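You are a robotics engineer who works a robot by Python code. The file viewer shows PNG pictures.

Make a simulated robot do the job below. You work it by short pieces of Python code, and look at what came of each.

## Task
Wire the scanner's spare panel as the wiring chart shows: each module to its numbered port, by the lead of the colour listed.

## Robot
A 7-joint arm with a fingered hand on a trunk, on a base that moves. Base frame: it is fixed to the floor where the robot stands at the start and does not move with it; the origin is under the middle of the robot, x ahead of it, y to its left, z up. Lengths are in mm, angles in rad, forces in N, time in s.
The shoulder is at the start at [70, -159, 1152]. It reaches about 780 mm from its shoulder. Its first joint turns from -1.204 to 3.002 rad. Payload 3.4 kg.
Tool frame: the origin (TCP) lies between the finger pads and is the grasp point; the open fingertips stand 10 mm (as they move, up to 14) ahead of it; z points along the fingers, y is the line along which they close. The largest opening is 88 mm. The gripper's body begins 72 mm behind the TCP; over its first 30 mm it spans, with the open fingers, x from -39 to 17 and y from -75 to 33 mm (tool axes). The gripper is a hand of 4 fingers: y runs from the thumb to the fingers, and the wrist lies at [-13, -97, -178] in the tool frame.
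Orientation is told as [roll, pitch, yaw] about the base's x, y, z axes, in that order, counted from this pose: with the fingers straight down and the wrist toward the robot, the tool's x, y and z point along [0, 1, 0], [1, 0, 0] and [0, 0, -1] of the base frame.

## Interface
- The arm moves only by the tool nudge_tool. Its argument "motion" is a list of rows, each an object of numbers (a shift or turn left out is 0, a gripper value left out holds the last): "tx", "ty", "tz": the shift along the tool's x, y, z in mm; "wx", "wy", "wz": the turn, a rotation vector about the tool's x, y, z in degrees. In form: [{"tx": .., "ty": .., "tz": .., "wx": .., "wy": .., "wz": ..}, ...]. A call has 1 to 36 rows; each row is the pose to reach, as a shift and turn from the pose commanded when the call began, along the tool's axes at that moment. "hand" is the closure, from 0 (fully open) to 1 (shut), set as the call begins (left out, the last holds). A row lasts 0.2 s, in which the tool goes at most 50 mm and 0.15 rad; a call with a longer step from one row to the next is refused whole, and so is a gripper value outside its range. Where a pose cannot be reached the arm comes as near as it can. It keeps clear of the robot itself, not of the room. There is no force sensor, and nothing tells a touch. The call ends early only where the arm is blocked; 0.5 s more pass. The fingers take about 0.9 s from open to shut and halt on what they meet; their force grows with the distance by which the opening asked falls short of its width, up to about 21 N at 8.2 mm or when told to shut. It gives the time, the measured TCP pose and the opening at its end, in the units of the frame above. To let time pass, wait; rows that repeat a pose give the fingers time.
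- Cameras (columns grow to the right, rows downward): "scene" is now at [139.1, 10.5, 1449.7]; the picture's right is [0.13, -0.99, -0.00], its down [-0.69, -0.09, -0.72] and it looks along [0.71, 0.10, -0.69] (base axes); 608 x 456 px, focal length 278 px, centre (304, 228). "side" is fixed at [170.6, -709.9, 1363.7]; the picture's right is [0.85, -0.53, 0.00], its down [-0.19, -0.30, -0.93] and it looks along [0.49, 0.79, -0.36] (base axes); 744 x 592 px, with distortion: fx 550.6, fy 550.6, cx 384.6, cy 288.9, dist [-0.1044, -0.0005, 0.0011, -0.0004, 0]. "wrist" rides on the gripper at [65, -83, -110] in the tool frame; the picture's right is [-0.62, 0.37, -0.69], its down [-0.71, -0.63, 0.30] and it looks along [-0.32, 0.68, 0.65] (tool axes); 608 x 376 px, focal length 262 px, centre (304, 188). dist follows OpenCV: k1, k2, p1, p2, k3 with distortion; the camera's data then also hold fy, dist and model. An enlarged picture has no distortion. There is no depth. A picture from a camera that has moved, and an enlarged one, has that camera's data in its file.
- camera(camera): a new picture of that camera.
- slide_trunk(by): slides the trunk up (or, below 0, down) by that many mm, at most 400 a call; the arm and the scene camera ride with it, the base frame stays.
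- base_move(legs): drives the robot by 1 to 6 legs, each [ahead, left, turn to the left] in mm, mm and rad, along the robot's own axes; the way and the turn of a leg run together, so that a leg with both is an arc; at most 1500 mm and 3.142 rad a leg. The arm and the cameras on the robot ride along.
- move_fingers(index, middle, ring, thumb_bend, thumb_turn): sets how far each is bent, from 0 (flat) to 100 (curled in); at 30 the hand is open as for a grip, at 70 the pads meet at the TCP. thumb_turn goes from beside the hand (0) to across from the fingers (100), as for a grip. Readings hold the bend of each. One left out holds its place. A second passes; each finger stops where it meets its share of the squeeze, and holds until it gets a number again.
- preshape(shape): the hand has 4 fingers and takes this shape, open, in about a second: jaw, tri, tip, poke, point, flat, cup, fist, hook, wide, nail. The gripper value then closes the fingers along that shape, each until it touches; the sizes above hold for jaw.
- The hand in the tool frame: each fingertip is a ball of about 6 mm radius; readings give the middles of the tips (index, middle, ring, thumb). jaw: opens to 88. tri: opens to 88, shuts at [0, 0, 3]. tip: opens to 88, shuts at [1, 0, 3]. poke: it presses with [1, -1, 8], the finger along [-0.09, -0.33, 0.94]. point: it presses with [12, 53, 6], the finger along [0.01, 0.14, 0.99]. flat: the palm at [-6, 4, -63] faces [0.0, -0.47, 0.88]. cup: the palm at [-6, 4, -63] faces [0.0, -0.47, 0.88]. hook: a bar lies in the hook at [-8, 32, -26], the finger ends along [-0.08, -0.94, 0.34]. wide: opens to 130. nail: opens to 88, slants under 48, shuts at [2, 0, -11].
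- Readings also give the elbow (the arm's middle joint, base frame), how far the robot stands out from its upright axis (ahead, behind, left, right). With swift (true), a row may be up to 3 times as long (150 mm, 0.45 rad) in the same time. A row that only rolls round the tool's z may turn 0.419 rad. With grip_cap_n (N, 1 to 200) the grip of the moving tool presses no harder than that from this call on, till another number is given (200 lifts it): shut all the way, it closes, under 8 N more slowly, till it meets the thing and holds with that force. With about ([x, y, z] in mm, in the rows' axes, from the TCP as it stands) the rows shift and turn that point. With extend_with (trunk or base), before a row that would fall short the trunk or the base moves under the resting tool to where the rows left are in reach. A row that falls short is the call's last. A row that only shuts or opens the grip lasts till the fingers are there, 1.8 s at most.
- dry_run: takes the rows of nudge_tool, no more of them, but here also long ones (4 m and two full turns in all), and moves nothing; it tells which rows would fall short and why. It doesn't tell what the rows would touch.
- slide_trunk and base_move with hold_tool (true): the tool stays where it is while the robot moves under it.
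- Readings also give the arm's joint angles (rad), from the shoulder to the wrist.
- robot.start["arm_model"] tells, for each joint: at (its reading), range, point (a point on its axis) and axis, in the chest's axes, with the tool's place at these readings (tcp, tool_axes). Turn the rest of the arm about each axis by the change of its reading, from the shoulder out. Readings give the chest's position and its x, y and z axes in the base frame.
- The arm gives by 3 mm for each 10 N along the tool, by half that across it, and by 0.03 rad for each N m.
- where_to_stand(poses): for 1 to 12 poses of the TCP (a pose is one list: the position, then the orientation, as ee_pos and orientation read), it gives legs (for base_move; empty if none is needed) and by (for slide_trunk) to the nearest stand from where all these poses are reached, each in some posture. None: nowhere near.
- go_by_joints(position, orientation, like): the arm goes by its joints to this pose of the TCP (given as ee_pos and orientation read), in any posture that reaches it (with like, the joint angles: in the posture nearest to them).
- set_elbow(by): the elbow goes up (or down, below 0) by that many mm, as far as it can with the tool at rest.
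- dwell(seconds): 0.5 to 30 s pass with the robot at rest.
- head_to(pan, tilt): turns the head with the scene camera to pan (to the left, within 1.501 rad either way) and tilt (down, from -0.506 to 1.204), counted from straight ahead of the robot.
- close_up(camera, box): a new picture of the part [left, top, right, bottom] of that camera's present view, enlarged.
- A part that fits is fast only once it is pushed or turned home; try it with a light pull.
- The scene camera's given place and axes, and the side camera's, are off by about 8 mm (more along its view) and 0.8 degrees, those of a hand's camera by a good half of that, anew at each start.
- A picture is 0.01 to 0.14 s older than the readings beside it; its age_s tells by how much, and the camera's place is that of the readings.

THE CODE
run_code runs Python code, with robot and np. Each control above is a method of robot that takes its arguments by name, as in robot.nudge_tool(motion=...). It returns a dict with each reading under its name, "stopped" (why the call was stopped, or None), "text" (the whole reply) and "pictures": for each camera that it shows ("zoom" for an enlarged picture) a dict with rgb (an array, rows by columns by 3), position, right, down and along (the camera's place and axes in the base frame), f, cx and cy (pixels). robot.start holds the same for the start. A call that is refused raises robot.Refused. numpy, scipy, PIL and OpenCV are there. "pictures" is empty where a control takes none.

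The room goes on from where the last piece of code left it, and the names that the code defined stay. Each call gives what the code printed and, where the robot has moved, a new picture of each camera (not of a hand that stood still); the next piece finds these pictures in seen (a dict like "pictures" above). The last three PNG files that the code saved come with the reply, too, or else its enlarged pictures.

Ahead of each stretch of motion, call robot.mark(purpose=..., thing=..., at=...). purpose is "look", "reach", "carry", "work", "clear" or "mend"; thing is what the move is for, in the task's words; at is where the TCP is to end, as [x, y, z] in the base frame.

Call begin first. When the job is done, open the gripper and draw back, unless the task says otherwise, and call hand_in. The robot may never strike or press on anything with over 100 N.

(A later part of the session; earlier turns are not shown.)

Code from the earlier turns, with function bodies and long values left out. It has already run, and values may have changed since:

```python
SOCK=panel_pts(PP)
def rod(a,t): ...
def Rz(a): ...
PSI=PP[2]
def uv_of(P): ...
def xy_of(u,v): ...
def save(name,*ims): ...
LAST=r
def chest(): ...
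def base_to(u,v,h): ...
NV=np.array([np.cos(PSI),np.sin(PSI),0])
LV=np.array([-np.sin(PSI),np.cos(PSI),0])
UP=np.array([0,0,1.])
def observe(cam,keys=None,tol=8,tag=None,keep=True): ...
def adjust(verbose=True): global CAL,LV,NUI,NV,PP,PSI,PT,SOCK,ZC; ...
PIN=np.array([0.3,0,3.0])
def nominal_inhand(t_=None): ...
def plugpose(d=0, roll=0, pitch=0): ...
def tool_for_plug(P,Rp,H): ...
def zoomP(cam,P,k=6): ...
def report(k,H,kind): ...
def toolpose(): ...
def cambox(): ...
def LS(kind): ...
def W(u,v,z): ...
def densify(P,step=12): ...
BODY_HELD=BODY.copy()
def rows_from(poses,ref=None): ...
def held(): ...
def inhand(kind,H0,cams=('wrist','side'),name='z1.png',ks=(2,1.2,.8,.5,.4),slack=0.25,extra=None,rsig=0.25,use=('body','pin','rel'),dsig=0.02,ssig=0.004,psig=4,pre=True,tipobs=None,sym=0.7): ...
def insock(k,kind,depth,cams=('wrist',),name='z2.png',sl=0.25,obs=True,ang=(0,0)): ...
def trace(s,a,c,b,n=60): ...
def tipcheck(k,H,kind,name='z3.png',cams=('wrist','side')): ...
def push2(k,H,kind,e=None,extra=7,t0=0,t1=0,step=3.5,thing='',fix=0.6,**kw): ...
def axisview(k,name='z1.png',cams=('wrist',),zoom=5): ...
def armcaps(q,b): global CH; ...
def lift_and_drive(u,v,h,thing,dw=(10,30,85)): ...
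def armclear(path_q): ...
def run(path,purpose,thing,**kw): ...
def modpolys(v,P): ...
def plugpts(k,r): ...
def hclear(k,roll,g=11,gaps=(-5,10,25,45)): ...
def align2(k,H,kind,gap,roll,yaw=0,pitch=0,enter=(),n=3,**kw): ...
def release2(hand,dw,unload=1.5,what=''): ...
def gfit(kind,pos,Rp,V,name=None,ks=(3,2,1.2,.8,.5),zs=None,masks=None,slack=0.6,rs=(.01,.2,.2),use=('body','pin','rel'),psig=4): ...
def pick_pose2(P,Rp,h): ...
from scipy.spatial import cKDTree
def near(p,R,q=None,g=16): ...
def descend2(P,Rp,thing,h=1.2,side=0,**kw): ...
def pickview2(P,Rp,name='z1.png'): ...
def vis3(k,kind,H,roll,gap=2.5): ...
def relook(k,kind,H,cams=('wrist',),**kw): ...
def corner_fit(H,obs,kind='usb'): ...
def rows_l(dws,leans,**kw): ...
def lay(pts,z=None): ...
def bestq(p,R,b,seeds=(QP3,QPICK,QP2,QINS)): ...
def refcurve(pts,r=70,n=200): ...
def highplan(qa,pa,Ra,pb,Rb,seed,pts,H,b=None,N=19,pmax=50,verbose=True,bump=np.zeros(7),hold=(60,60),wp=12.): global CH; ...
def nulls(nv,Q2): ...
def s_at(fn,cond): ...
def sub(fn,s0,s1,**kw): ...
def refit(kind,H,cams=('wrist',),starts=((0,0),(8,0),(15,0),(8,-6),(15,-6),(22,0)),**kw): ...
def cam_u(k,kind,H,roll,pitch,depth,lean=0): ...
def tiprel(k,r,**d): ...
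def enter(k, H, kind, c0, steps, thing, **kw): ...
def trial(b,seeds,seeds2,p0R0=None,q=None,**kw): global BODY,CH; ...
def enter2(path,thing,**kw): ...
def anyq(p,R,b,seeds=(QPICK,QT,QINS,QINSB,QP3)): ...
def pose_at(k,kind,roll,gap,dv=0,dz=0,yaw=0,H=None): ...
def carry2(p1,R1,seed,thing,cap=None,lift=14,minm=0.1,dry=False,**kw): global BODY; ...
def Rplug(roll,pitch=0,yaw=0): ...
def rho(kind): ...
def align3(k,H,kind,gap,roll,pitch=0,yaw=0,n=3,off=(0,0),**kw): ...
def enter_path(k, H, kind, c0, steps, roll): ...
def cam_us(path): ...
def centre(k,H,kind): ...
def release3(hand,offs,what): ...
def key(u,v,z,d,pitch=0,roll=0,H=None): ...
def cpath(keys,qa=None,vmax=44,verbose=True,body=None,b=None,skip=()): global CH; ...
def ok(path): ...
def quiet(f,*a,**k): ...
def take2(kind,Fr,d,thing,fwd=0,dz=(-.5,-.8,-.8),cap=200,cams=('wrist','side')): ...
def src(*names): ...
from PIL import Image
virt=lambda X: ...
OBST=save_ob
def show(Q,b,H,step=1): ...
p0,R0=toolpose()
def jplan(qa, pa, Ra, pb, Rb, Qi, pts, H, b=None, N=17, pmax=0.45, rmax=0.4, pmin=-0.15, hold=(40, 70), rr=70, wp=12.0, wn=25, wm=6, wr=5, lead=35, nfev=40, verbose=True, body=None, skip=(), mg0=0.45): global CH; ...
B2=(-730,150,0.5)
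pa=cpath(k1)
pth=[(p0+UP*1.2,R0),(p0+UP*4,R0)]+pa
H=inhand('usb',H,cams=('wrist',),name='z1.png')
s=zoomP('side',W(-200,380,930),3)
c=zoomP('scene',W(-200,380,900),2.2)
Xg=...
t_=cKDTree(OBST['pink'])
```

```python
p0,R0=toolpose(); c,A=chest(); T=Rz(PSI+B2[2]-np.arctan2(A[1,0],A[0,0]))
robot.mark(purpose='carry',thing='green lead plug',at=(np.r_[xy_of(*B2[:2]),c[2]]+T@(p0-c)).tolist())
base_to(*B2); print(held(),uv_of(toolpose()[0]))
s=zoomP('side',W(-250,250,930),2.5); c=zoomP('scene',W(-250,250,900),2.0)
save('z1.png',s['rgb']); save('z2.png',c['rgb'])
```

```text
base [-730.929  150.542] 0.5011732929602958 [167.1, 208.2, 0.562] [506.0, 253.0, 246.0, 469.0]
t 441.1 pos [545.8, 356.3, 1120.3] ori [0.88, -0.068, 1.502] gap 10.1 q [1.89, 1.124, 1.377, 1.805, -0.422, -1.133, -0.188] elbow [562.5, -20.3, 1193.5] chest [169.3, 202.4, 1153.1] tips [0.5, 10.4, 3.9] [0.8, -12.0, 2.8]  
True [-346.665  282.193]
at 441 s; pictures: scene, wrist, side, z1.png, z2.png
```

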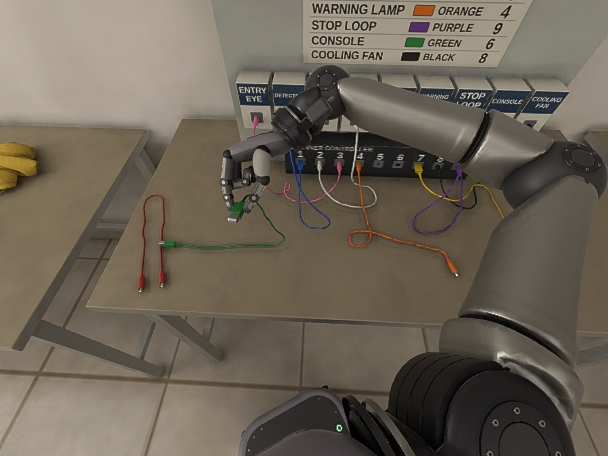

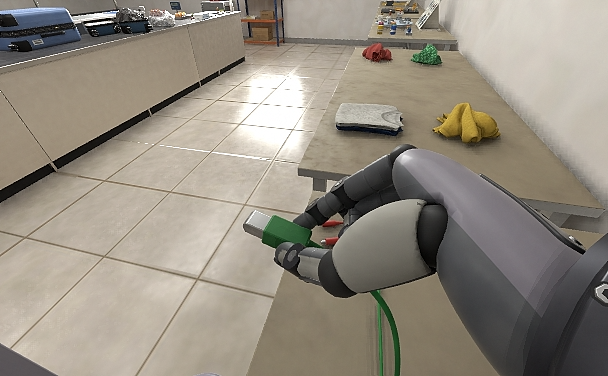

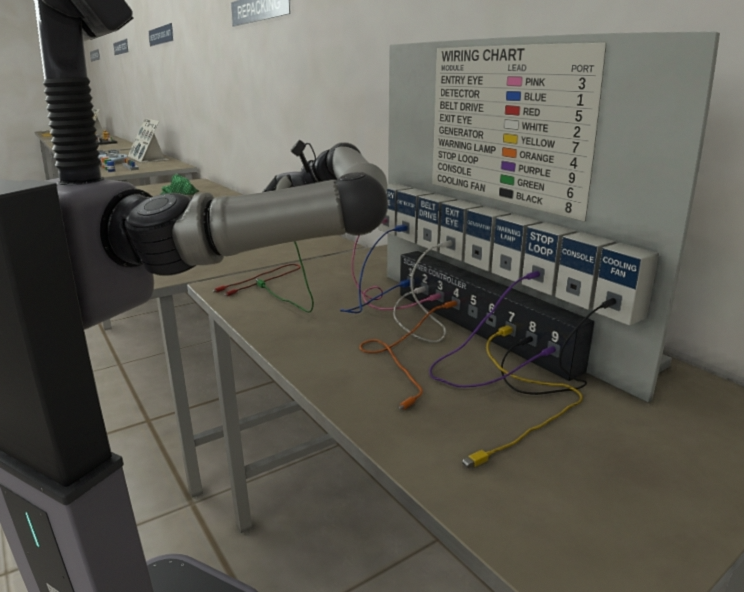

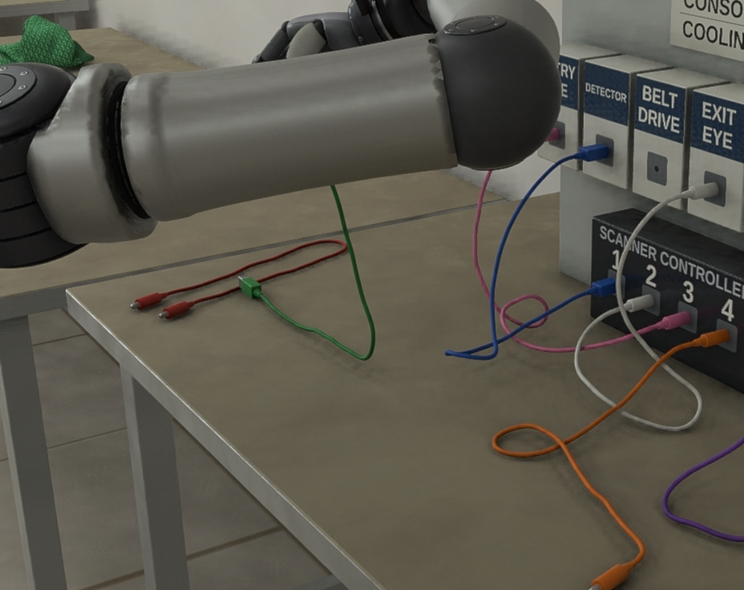

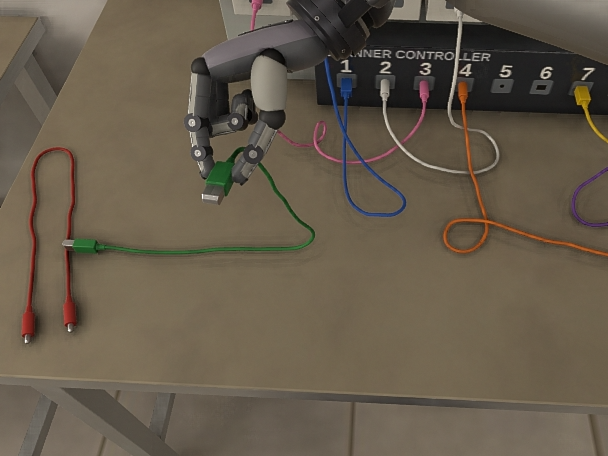

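```python
H=inhand('usb',H,cams=('wrist',),name='z1.png')
p0,R0=toolpose(); qa=np.array(LAST['joint angles'])
Rp=plugpose(0,0); p1,R1=tool_for_plug(SOCK['P6']-NV*14-Rp[:,0]*LS('usb'),Rp,H)
Qk=jplan.Q.copy(); Qk[0]=qa
path=jplan(qa,p0,R0,p1,R1,Qk,[W(-385,150,1115),W(-380,-190,1105),W(-170,-54,1050)],H,wp=6,lead=70,pmax=.5,rmax=.4,N=19,nfev=50,rr=60)
print(cam_us(path[-4:]))
```

```text
inhand [13.25 -2.03 15.62] roll,pitch,yaw [ 7.9 -5.1  2.3] index,thumb in plug [-17.6 -11.5   3.4] [-17.3  10.8   1.3] slack [] sd [0.22 0.33 0.49] [1.7 0.4 0.3] rms 0.53 114 dims [25.78 14.81 11.54 12.93 11.76  8.04]
rows 30 cost 21.1 len 902 q end [ 1.44  1.21  1.32  1.52  0.59  1.56 -0.34] em [ 1.35  1.22  1.44  1.52  0.56  1.58 -0.36] margin 0.31 sv 0.19 head 162 panel 9 lead 0
   0 [-352.  273.] 1116.0 d 175 pitch 14 roll 1 [ 1.87  1.16  1.38  1.83 -0.39 -1.14 -0.22] head 210 lead 191
   3 [-380.  161.] 1114.0 d 179 pitch 23 roll -10 [ 1.78  1.61  1.37  2.   -0.2  -1.3  -0.47] head 163 lead 167
   6 [-384.   31.] 1110.0 d 168 pitch 28 roll -17 [ 1.76  2.06  1.36  1.95 -0.13 -1.55 -0.55] head 184 lead 164
   9 [-359.  -93.] 1101.0 d 145 pitch 29 roll -14 [ 1.73  2.26  1.42  1.63 -0.16 -1.67 -0.53] head 215 lead 200
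   12 [-265. -116.] 1074.0 d 122 pitch 28 roll -8 [ 1.72  2.13  1.38  1.44 -0.21 -1.41 -0.5 ] head 225 lead 135
   15 [-183.  -64.] 1050.0 d 97 pitch 28 roll -6 [ 1.71  2.15  1.31  1.74 -0.22 -0.7  -0.41] head 224 lead 83
   18 [-142.  -54.] 1016.0 d 71 pitch 27 roll -1 [ 1.59  2.13  1.28  1.97 -0.22 -0.05 -0.29] head 225 lead 58
   21 [-113.  -54.] 982.0 d 45 pitch 23 roll 3 [ 1.38  1.97  1.37  2.09  0.01  0.6  -0.28] head 235 lead 44
   24 [-91. -54.] 957.0 d 22 pitch 13 roll 5 [ 1.37  1.7   1.45  2.04  0.32  1.19 -0.35] head 244 lead 47
   27 [-60. -55.] 919.0 d 4 pitch 2 roll 1 [ 1.37  1.34  1.45  1.7   0.52  1.55 -0.36] head 255 lead 20
   29 [-45. -55.] 902.0 d 0 pitch 0 roll 0 [ 1.35  1.22  1.44  1.52  0.56  1.58 -0.36] head 253 lead 0
[-92.  -65.4 -47.3 -38.4]
at 442 s; pictures: z1.png
```

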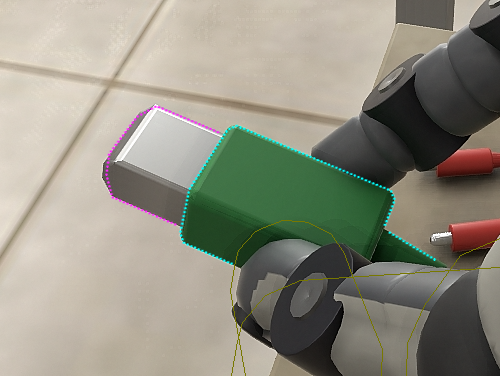

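```python
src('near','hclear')
Xb=p1+BODY_HELD[:,:3]@R1.T
for x,r in zip(Xb,BODY_HELD[:,3]):
    d=[(round(cKDTree(v).query(x)[0]-r),k) for k,v in OBST.items()]; print(uv_of(x).round(),x[2].round(),r,sorted(d)[:2])
print([tuple(int(x) for x in (*uv_of(P),P[2])) for P in OBST['white'][::5]])
print(near(p1,R1,jplan.em[-1]))
```

```text
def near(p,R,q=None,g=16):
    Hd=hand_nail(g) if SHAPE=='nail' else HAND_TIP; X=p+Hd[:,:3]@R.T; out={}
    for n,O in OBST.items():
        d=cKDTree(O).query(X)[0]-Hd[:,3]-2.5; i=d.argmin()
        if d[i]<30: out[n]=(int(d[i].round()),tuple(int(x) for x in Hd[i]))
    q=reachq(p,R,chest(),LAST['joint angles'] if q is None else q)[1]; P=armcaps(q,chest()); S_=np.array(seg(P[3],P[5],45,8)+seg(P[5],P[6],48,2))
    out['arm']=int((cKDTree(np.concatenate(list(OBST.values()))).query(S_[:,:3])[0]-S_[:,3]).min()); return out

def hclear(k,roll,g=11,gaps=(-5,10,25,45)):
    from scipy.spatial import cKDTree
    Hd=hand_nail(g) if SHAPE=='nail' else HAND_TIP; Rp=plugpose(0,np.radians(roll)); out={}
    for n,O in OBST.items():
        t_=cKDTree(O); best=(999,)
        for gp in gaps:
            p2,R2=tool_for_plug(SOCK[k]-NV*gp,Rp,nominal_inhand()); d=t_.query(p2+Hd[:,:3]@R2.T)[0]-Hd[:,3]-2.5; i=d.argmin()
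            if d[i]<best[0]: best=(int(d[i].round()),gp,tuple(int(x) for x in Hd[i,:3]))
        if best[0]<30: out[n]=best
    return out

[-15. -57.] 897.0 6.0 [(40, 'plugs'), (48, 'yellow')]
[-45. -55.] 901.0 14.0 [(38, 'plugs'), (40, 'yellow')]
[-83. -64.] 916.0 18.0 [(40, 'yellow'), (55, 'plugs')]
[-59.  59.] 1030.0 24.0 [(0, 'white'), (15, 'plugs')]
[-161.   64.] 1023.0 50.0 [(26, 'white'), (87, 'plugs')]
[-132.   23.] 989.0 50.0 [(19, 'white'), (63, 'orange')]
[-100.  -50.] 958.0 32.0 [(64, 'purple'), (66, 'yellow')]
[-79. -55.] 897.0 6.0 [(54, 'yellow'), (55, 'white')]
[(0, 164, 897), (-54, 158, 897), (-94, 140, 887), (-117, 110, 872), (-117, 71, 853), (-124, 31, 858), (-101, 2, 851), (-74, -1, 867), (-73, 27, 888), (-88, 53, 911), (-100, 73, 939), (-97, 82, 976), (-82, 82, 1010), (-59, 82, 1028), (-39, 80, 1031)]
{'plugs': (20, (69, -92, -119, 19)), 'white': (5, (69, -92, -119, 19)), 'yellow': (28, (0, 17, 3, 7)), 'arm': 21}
at 442 s; pictures: none, as the robot has not moved
```

```python
fn=jplan.fn; ss=np.linspace(0,1,201); PP_=np.array([uv_of(fn(t)[0]+fn(t)[1]@PIN) for t in ss]); i=np.argmin(PP_[:,1]); s1=ss[i]+.01; print(s1,PP_[i])
pth=sub(fn,0,s1); print(len(pth))
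if ok(pth): run(pth,'carry','green lead plug')
print(held(),uv_of(toolpose()[0]))
s=zoomP('side',W(-250,50,930),2.0); c=zoomP('scene',W(-250,100,900),1.7)
save('z1.png',s['rgb']); save('z2.png',c['rgb'])
```

```text
0.35500000000000004 [-303.007 -141.491]
14
t 446.3 pos [622.8, -64.5, 1084.6] ori [1.168, -0.277, 0.53] gap 9.7 q [1.721, 2.166, 1.428, 1.379, -0.216, -1.578, -0.504] elbow [333.6, -170.8, 1127.5] chest [169.2, 202.6, 1152.0] tips [1.3, 10.3, 2.9] [1.5, -11.9, 1.2]  ["joints allow a turn about the tool's z of: [2.618, -0.698]"]
   err [ 1.97 -0.94  0.94] [-0.17  0.08 -0.03]
True [-295.746 -145.11 ]
at 446 s; pictures: scene, wrist, side, z1.png, z2.png
```

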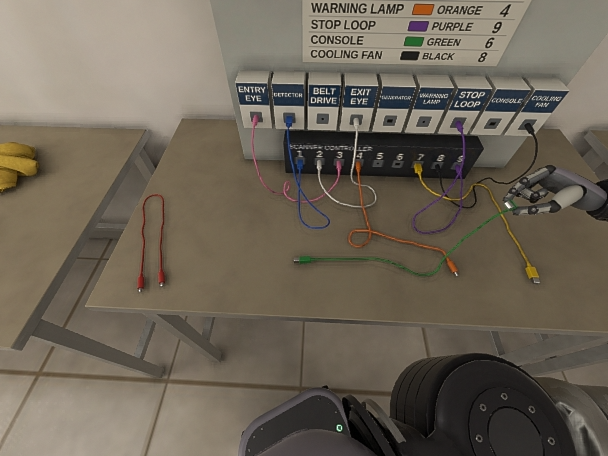

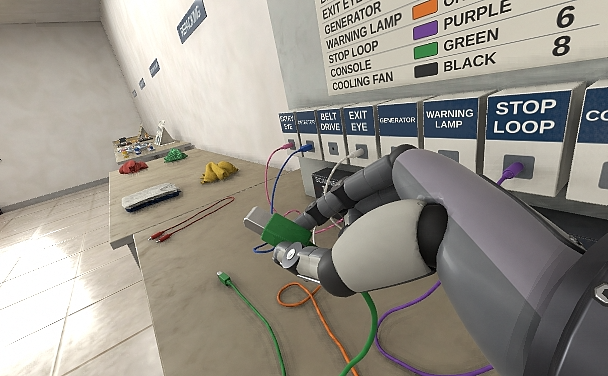

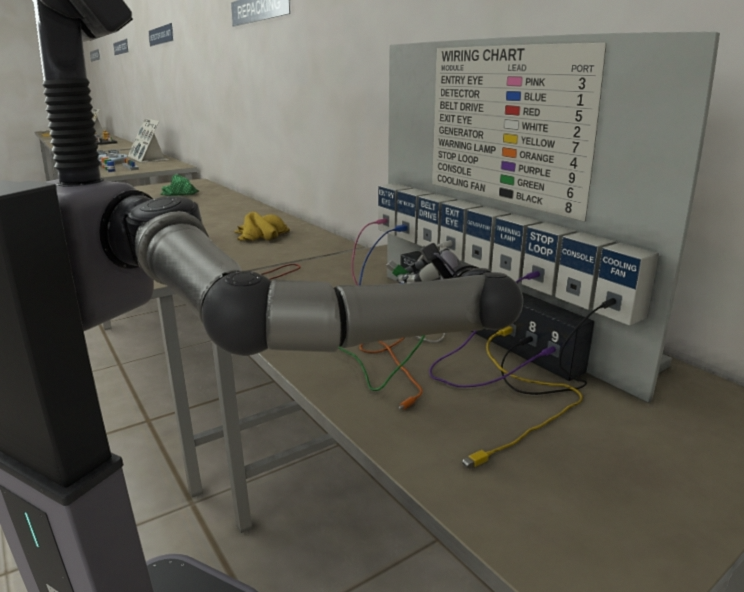

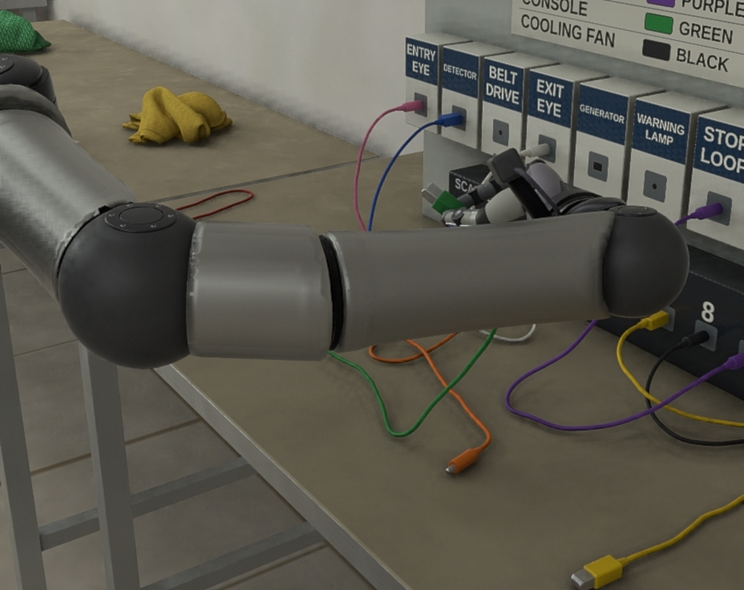

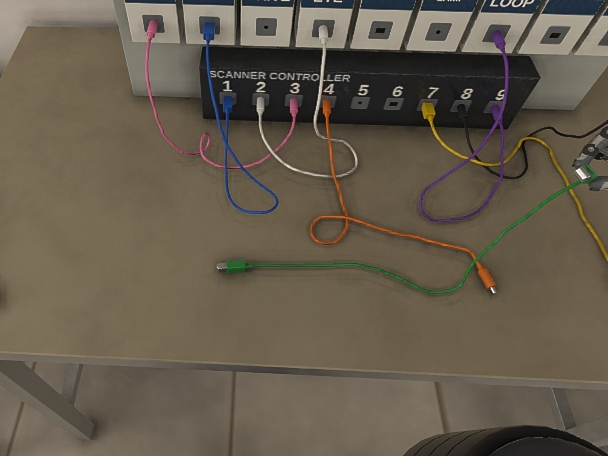

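```python
H=refit('usb',H,cams=('wrist',),starts=((5,0),(12,0),(20,0)),name='z1.png')
p0,R0=toolpose(); qa=np.array(LAST['joint angles'])
Hn=nominal_inhand(np.radians(46))
Rp=plugpose(0,0); p1,R1=tool_for_plug(SOCK['P6']-NV*24-Rp[:,0]*LS('usb'),Rp,Hn)
print(near(p1,R1,jplan.em[-1]))
Qk=[qa]+[q for q,t in zip(jplan.Q,np.linspace(0,1,len(jplan.Q))) if t>s1+.02]
path=jplan(qa,p0,R0,p1,R1,Qk,[W(-200,-75,1070),W(-130,-54,1000)],H,wp=6,lead=60,pmax=.55,rmax=.4,N=15,nfev=40,rr=60,hold=(1,70))
```

```text
(5, 0) inhand [14.66 -1.45 14.03] roll,pitch,yaw [  8.2 -10.8  -0.3] index,thumb in plug [-17.  -11.6   4.3] [-18.1  10.6   2.7] 0.52 114
(12, 0) inhand [14.66 -1.44 14.05] roll,pitch,yaw [  7.7 -10.8  -0.4] index,thumb in plug [-17.  -11.6   4.2] [-18.1  10.6   2.8] 0.51 114
(20, 0) inhand [14.68 -1.49 13.98] roll,pitch,yaw [  7.5 -10.8  -0.5] index,thumb in plug [-16.9 -11.7   4.1] [-18.1  10.5   2.7] 0.53 114
inhand [14.65 -1.43 14.07] roll,pitch,yaw [  8.2 -10.8  -0.3] index,thumb in plug [-17.  -11.6   4.3] [-18.1  10.6   2.7] slack [] sd [0.22 0.33 0.49] [2.1 0.4 0.4] rms 0.50 114 dims [25.79 14.81 11.53 12.94 11.77  8.05]
{'yellow': (30, (0, 17, 3, 7)), 'arm': 48}
rows 19 cost 6.0 len 339 q end [ 1.53  1.34  1.19  1.7   0.52  1.44 -0.12] em [ 1.5   1.34  1.22  1.7   0.51  1.44 -0.12] margin 0.41 sv 0.19 head 224 panel 20 lead 28
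   0 [-287. -138.] 1082.0 d 125 pitch 34 roll -8 [ 1.72  2.15  1.42  1.37 -0.22 -1.54 -0.51] head 224 lead 157
   3 [-200.  -80.] 1063.0 d 107 pitch 31 roll -8 [ 1.73  2.12  1.35  1.6  -0.25 -0.97 -0.47] head 226 lead 93
   6 [-150.  -62.] 1019.0 d 81 pitch 31 roll -4 [ 1.69  2.13  1.25  1.83 -0.26 -0.34 -0.39] head 225 lead 54
   9 [-124.  -56.] 990.0 d 55 pitch 31 roll 0 [ 1.59  2.07  1.21  2.04 -0.17  0.3  -0.3 ] head 230 lead 43
   12 [-102.  -55.] 962.0 d 29 pitch 27 roll 7 [ 1.53  1.86  1.23  2.09  0.11  0.88 -0.28] head 237 lead 40
   15 [-87. -54.] 941.0 d 7 pitch 18 roll 10 [ 1.56  1.58  1.25  1.97  0.39  1.37 -0.2 ] head 249 lead 45
   18 [-57. -54.] 902.0 d 358 pitch 14 roll 8 [ 1.5   1.34  1.22  1.7   0.51  1.44 -0.12] head 255 lead 28
   18 [-57. -54.] 902.0 d 358 pitch 14 roll 8 [ 1.5   1.34  1.22  1.7   0.51  1.44 -0.12] head 255 lead 28
at 446 s; pictures: z1.png
```

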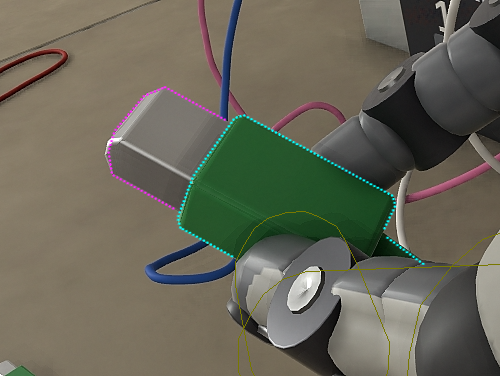

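```python
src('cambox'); p0,R0=toolpose(); cb=(cambox()-p0)@R0; print(cb.round(1))
from scipy.spatial import ConvexHull
def campts():
    p0,R0=toolpose(); cb=(cambox()-p0)@R0; c=cb.mean(0); U,S,Vt=np.linalg.svd(cb-c); h=np.abs((cb-c)@Vt.T).max(0); return c,Vt,h
CAMB=campts(); print(CAMB)
def camdist(p,R,X):
    c,Vt,h=CAMB; L=np.abs((((X-p)@R)-c)@Vt.T)-h; return np.linalg.norm(np.maximum(L,0),axis=1)+np.minimum(L.max(1),0)
wp_=np.array([SOCK['M3']-NV*x for x in np.arange(0,27,2)]); wc=densify(OBST['white'],3)
for roll in (0,3,8):
  for lean in (0,10):
    out=[]
    for dep in (-24,-10,0,5,9,13):
        Rp=plugpose(0,np.radians(roll)); p1,R1=tool_for_plug(SOCK['P6']+NV*dep-Rp[:,0]*LS('usb'),Rp,H); pin=p1+R1@PIN; R1=rod(LV,-np.radians(lean))@R1; p1=pin-R1@PIN
        out.append((dep,int(camdist(p1,R1,wp_).min()-5.9),int(camdist(p1,R1,wc).min()-2),int(cam_us([(p1,R1)])[0])))
    print(roll,lean,out)
```

```text
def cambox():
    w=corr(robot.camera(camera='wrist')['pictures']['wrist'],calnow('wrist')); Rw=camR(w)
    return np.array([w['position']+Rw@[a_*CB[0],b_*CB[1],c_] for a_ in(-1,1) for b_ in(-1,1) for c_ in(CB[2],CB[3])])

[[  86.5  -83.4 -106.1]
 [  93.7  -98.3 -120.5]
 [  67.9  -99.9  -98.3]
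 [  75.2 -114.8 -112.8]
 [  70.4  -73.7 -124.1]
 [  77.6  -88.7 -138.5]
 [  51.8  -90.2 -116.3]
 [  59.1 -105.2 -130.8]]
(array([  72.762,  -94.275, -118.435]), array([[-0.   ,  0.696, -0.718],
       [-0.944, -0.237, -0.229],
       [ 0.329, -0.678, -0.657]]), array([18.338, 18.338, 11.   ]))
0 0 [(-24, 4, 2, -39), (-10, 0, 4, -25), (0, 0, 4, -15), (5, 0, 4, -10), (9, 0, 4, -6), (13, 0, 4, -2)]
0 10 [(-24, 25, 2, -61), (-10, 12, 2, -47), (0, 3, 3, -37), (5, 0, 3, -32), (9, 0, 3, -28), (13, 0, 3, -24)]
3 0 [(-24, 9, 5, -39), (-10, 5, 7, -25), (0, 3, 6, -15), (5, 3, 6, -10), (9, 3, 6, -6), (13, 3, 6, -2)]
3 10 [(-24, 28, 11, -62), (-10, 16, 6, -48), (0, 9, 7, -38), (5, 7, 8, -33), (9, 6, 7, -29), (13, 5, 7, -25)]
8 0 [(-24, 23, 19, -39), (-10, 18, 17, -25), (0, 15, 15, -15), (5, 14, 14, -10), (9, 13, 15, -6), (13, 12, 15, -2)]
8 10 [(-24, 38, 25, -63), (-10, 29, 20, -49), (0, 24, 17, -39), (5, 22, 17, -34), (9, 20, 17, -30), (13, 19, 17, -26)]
at 446 s; pictures: none, as the robot has not moved
```

```python
p0,R0=toolpose(); qa=np.array(LAST['joint angles'])
Rp=Rplug(4,3); p1,R1=tool_for_plug(SOCK['P6']-NV*18-Rp[:,0]*LS('usb'),Rp,H)
print(near(p1,R1,jplan.em[-1]))
path=jplan(qa,p0,R0,p1,R1,jplan.Q,[W(-200,-75,1070),W(-130,-54,1000)],H,wp=6,lead=60,pmax=.55,rmax=.4,N=15,nfev=40,rr=60,hold=(1,70))
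print([int(camdist(p,R,wc).min()-2) for p,R in path]); print([near(p,R,q) for (p,R),q in zip(path[5::2],jplan.em[5::2])])
d=robot.dry_run(motion=rows_from(path,(p0,R0))); print(d['text'])
```

```text
{'plugs': (27, (69, -92, -119, 19)), 'white': (15, (69, -92, -119, 19)), 'yellow': (27, (0, 17, 3, 7)), 'arm': 33}
rows 20 cost 6.4 len 346 q end [ 1.53  1.26  1.24  1.56  0.67  1.49 -0.38] em [ 1.5   1.26  1.28  1.56  0.66  1.49 -0.39] margin 0.41 sv 0.19 head 224 panel 13 lead 10
   0 [-288. -138.] 1082.0 d 125 pitch 34 roll -8 [ 1.72  2.15  1.42  1.37 -0.22 -1.55 -0.51] head 224 lead 158
   3 [-201.  -81.] 1063.0 d 108 pitch 31 roll -9 [ 1.75  2.12  1.34  1.59 -0.24 -0.98 -0.5 ] head 226 lead 94
   6 [-150.  -62.] 1019.0 d 83 pitch 31 roll -5 [ 1.73  2.13  1.22  1.82 -0.24 -0.37 -0.45] head 224 lead 54
   9 [-124.  -57.] 991.0 d 58 pitch 31 roll 0 [ 1.62  2.07  1.19  2.02 -0.16  0.26 -0.36] head 229 lead 43
   12 [-101.  -56.] 964.0 d 34 pitch 24 roll 4 [ 1.53  1.87  1.25  2.08  0.13  0.85 -0.39] head 238 lead 40
   15 [-90. -55.] 950.0 d 13 pitch 12 roll 6 [ 1.56  1.61  1.3   1.98  0.45  1.35 -0.42] head 249 lead 49
   18 [-54. -55.] 906.0 d 0 pitch 3 roll 4 [ 1.52  1.29  1.28  1.61  0.65  1.5  -0.39] head 255 lead 14
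   19 [-49. -55.] 900.0 d 359 pitch 2 roll 4 [ 1.5   1.26  1.28  1.56  0.66  1.49 -0.39] head 255 lead 10
[458, 435, 395, 357, 325, 298, 273, 251, 231, 210, 187, 164, 142, 122, 104, 84, 57, 32, 13, 7]
[{'arm': 115}, {'arm': 104}, {'arm': 103}, {'arm': 103}, {'arm': 112}, {'arm': 110}, {'arm': 57}, {'plugs': (27, (69, -92, -119, 19)), 'white': (15, (69, -92, -119, 19)), 'yellow': (27, (0, 17, 3, 7)), 'arm': 33}]
every row is in reach
fingertips at the last pose, as now bent (base frame): [[865.0, 31.0, 902.0], [828.0, 43.0, 939.0], [813.0, 43.0, 936.0], [864.0, 53.0, 901.0]]
at 446 s; pictures: scene, wrist, side
```

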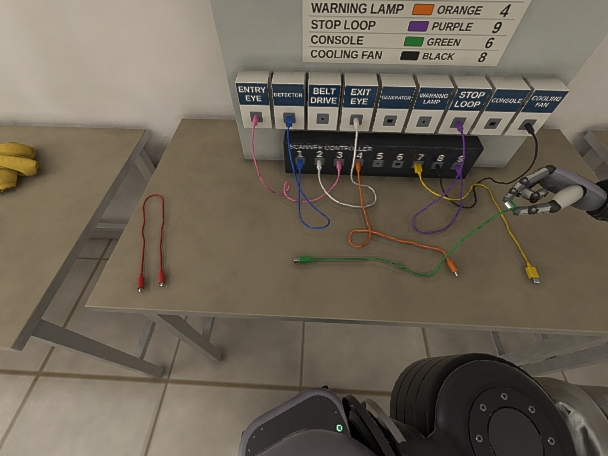

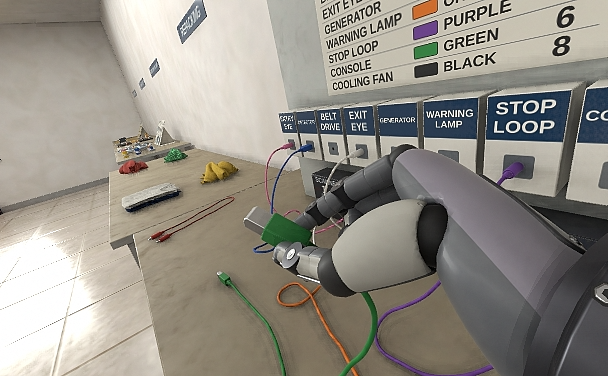

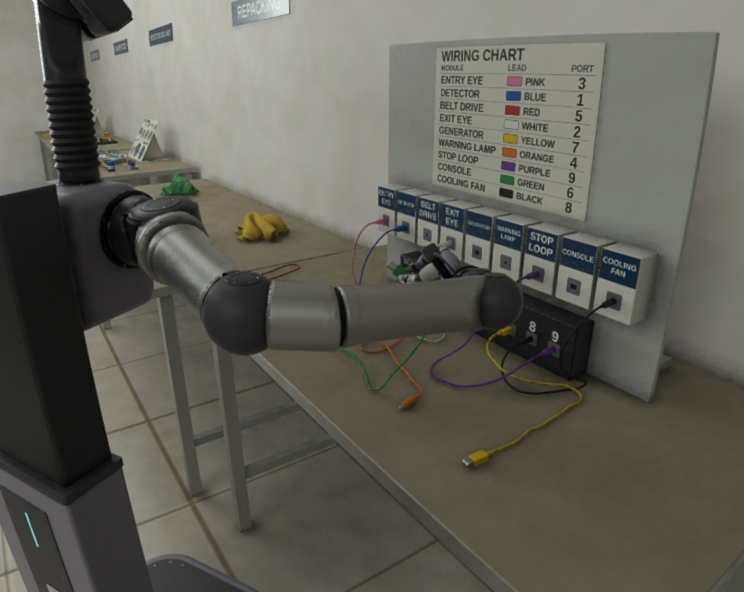

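```python
run(path,'carry','green lead plug to port 6')
print(held()); observe('wrist',tol=5); observe('scene',tol=5); adjust(False)
H=refit('usb',H,cams=('wrist','side'),starts=((5,0),(12,0),(18,0)),name='z1.png'); report('P6',H,'usb'); tipcheck('P6',H,'usb',cams=('wrist','side','scene'))
```

```text
t 451.9 pos [861.6, 41.4, 903.0] ori [0.602, -0.071, -1.494] gap 11.2 q [1.515, 1.26, 1.269, 1.567, 0.661, 1.499, -0.38] elbow [546.0, -49.0, 1139.3] chest [171.4, 202.9, 1151.7] tips [2.1, 9.1, 2.9] [0.1, -12.8, 2.2]  ["joints allow a turn about the tool's z of: [3.84, -5.236]"]
   err [0.69 2.06 1.1 ] [ 0.16 -0.33  0.21]
True
wrist451.9 saw ['P5', 'P6']
scene451.9 saw ['M2', 'M4', 'M5', 'M7']
(5, 0) inhand [15.27 -1.64 14.48] roll,pitch,yaw [  0.9 -11.9   1.6] index,thumb in plug [-17.5 -10.2   3.6] [-19.   11.7   2.8] 0.67 146
(12, 0) inhand [15.24 -1.58 14.56] roll,pitch,yaw [  0.3 -11.9   1.5] index,thumb in plug [-17.5 -10.2   3.6] [-19.   11.7   3. ] 0.70 147
(18, 0) inhand [15.26 -1.62 14.51] roll,pitch,yaw [  0.2 -11.8   1.4] index,thumb in plug [-17.5 -10.3   3.5] [-19.   11.6   2.9] 0.70 146
inhand [15.2  -1.54 14.61] roll,pitch,yaw [  1.5 -11.6   1.5] index,thumb in plug [-17.5 -10.1   3.8] [-19.   11.8   2.7] slack [ 0.52 -0.09] sd [0.09 0.12 0.18] [1.5 0.3 0.2] rms 0.65 148 dims [25.96 14.91 11.61 13.04 11.86  8.11]
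tip from socket (in,left,up) [-17.67   1.78   1.4 ] face [-30.56   1.25   0.47] yaw left 2.4 pitch up 4.2 roll -2.5
at 452 s; pictures: scene, wrist, side, z1.png, z3.png
```

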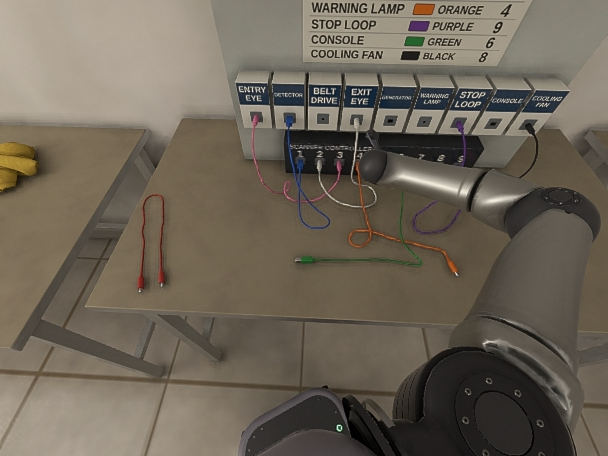

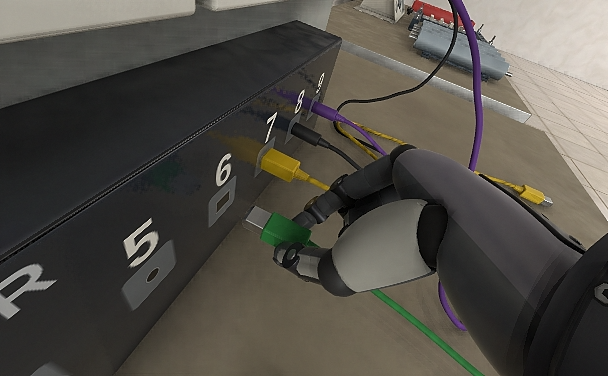

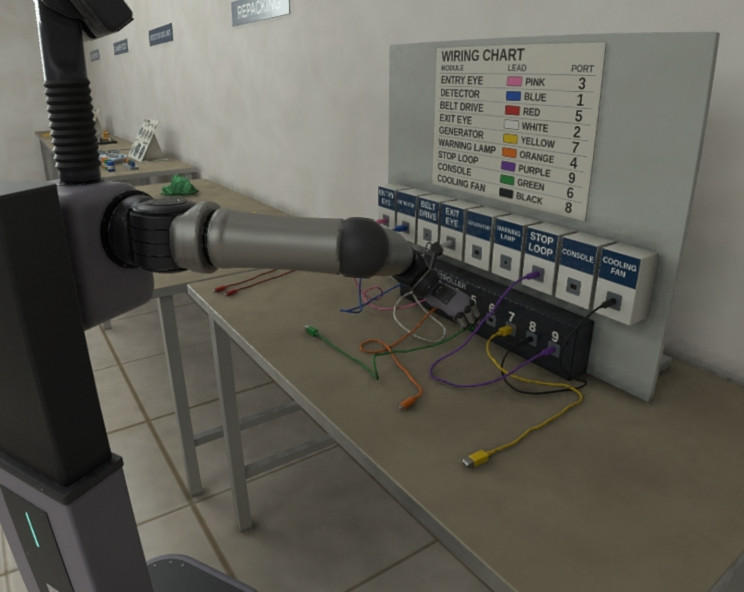

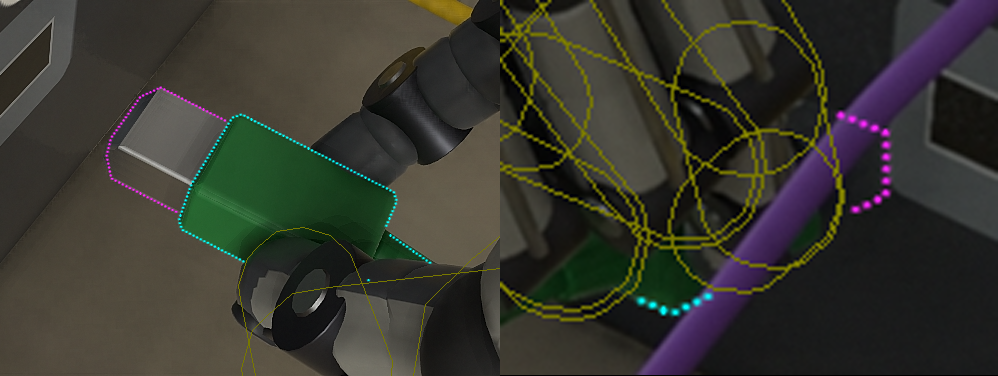

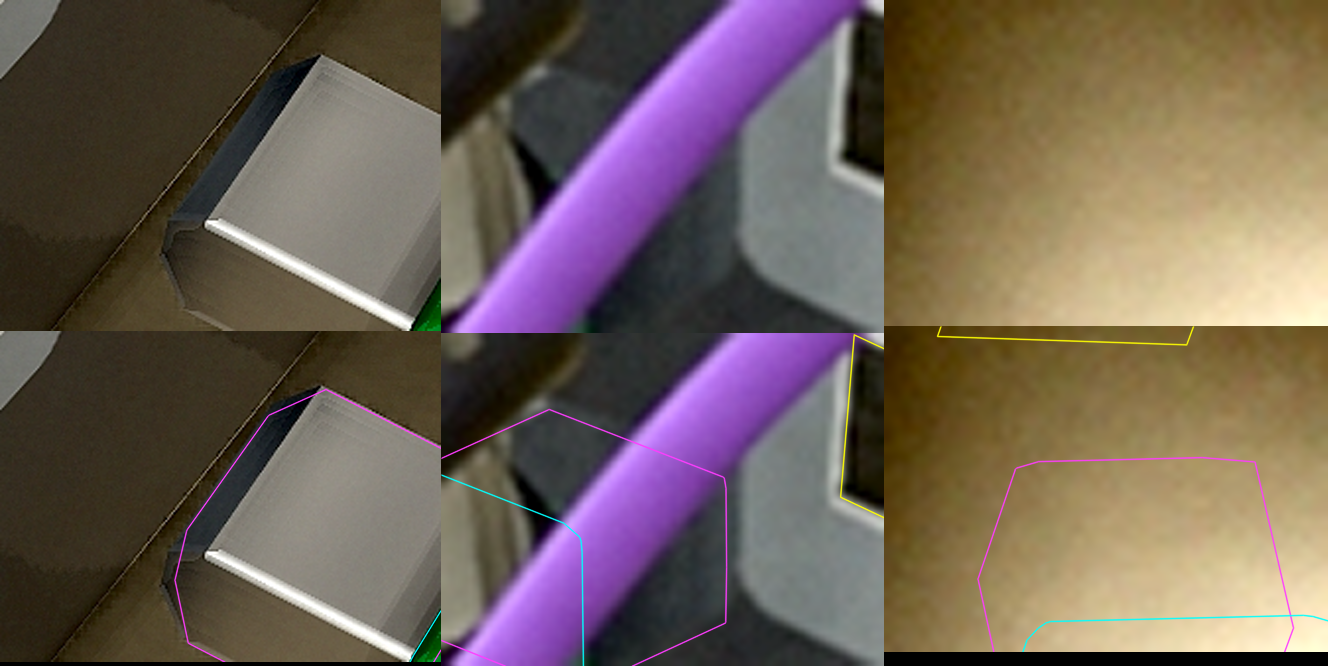

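```python
robot.mark(purpose='carry',thing='green lead plug to port 6',at=(toolpose()[0]+NV*14).tolist())
align2('P6',H,'usb',3,roll=0.5,pitch=2)
H=relook('P6',H,'usb',cams=('wrist','side'),name='z1.png')
```

```text
t 453.0 pos [877.7, 40.6, 902.8] ori [0.563, -0.02, -1.529] gap 11.2 q [1.524, 1.215, 1.29, 1.447, 0.754, 1.463, -0.436] elbow [549.7, -42.9, 1138.6] chest [171.5, 203.0, 1151.7] tips [2.1, 9.1, 2.9] [0.1, -12.8, 2.2]  ["joints allow a turn about the tool's z of: [4.363, -4.887]"]
   err [ 2.53  0.   -0.05] [-0.06  0.11  0.15]
wrist453.0 saw ['P5', 'P6']
Traceback (most recent call last):
  File "code321", line 3, in <module>
    H=relook('P6',H,'usb',cams=('wrist','side'),name='z1.png')
  File "code167", line 6, in relook
    H=inhand(kind,H,cams=cams,pre=False,ks=(2,1.2,.7,.5,.4),**kw); relook.e=report(k,H,kind); tipcheck(k,H,kind); return H
  File "code82", line 3, in inhand
    p,R=toolpose(); P=p+R@H0[0]; D=R@H0[1][:,0]; nd=len(DIM[kind]); tips=np.array(LAST['fingertips']); mid=(tips[0]+tips[3])/2
                        ~^~~~~~
numpy._core._exceptions._UFuncNoLoopError: ufunc 'matmul' did not contain a loop with signature matching types (dtype('float64'), dtype('<U1')) -> None
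at 453 s; pictures: scene, wrist, side, 3797_zoom.png, 3798_zoom.png, 3799_zoom.png
```

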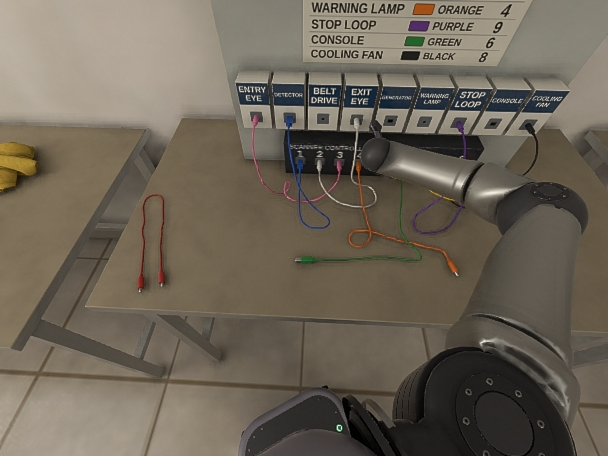

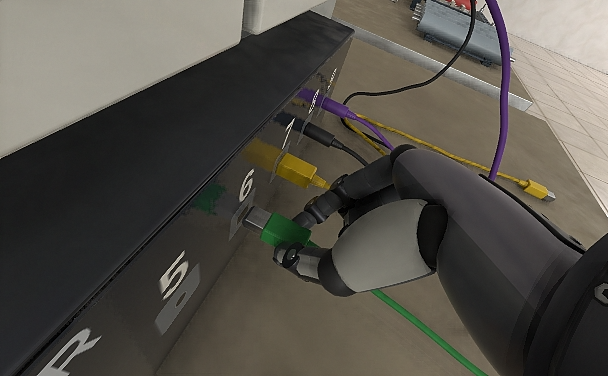

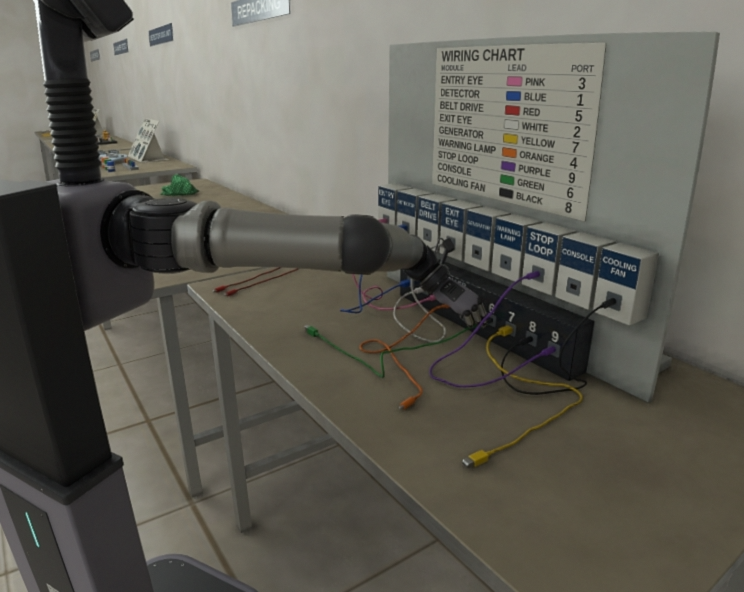

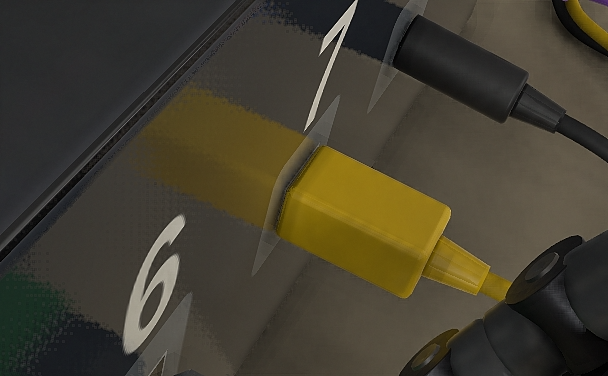

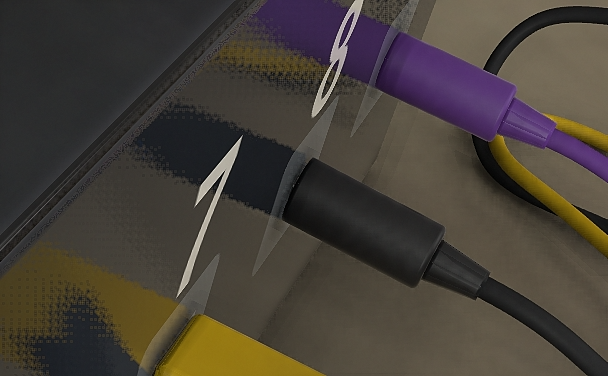

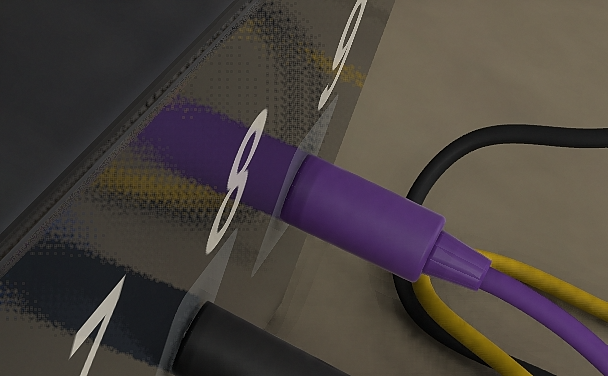

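```python
H=relook('P6','usb',H,cams=('wrist','side'),name='z1.png')
p,R=toolpose(); print(camdist(p,R,wp_).min()-5.9,camdist(p,R,wc).min()-2,cam_us([(p,R)]))
```

```text
wrist453.0 saw ['P5', 'P6']
inhand [15.52 -1.91 13.94] roll,pitch,yaw [  2.7 -12.3   1.8] index,thumb in plug [-17.4 -10.4   3.5] [-18.9  11.5   2. ] slack [ 0.25 -0.01] sd [0.09 0.13 0.19] [1.6 0.2 0.2] rms 0.63 144 dims [25.83 14.83 11.56 12.97 11.79  8.06]
tip from socket (in,left,up) [-2.28 -0.56  0.69] face [-15.2   -0.65   0.12] yaw left 0.4 pitch up 2.5 roll 1.7
13.452822765946609 13.253809088416151 [-17.3]
at 453 s; pictures: z1.png, z3.png
```

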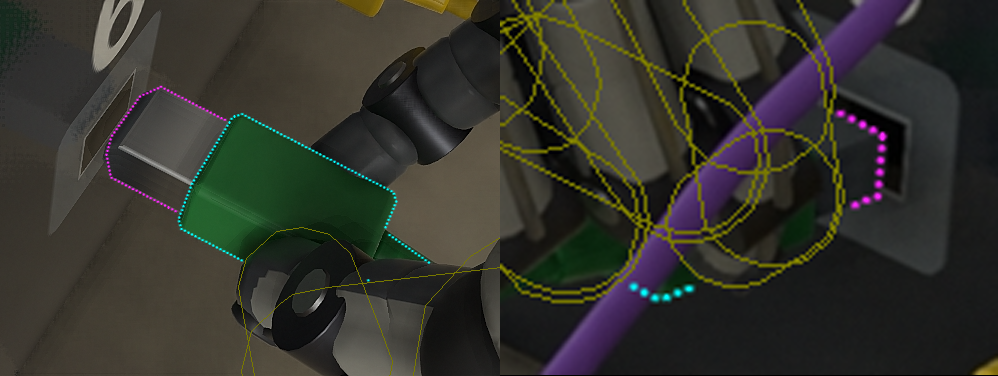

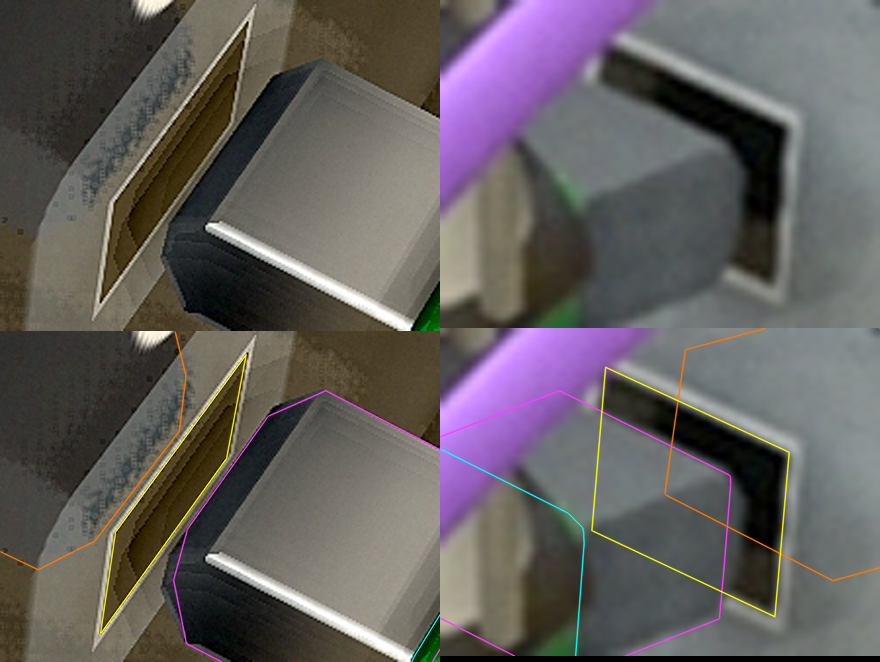

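```python
push2('P6',H,'usb',e=[-2.2,-0.6,0.6],extra=2.5,t0=0,t1=8,thing='green lead plug into port 6',bias=(1.6,0),grip_cap_n=200)
H=insock('P6','usb',9,cams=('wrist',),name='z2.png'); axisview('P6',cams=('wrist','side'))
```

```text
t 454.8 pos [886.1, 44.4, 904.5] ori [0.693, -0.017, -1.545] gap 9.7 q [1.499, 1.197, 1.267, 1.445, 0.66, 1.419, -0.291] elbow [552.1, -34.7, 1135.1] chest [165.7, 202.7, 1151.6] tips [1.2, 7.7, 2.1] [-0.5, -10.0, 0.8]  ["joints allow a turn about the tool's z of: [3.491, -2.094]"]
   lag (in,left,up) [ 8.09  0.07 -1.27] camera u -25.2
wrist454.8 saw ['P5']
insock P6 depth 12.50 gap 0.43 pitch up,yaw left [-5.   0.4] slack [-0.04  0.19] rms 0.73 76 index,thumb in plug [-24.6  -6.9   2.2] [-26.   10.9   1.7]
at 455 s; pictures: scene, wrist, side, z2.png, z1.png
```

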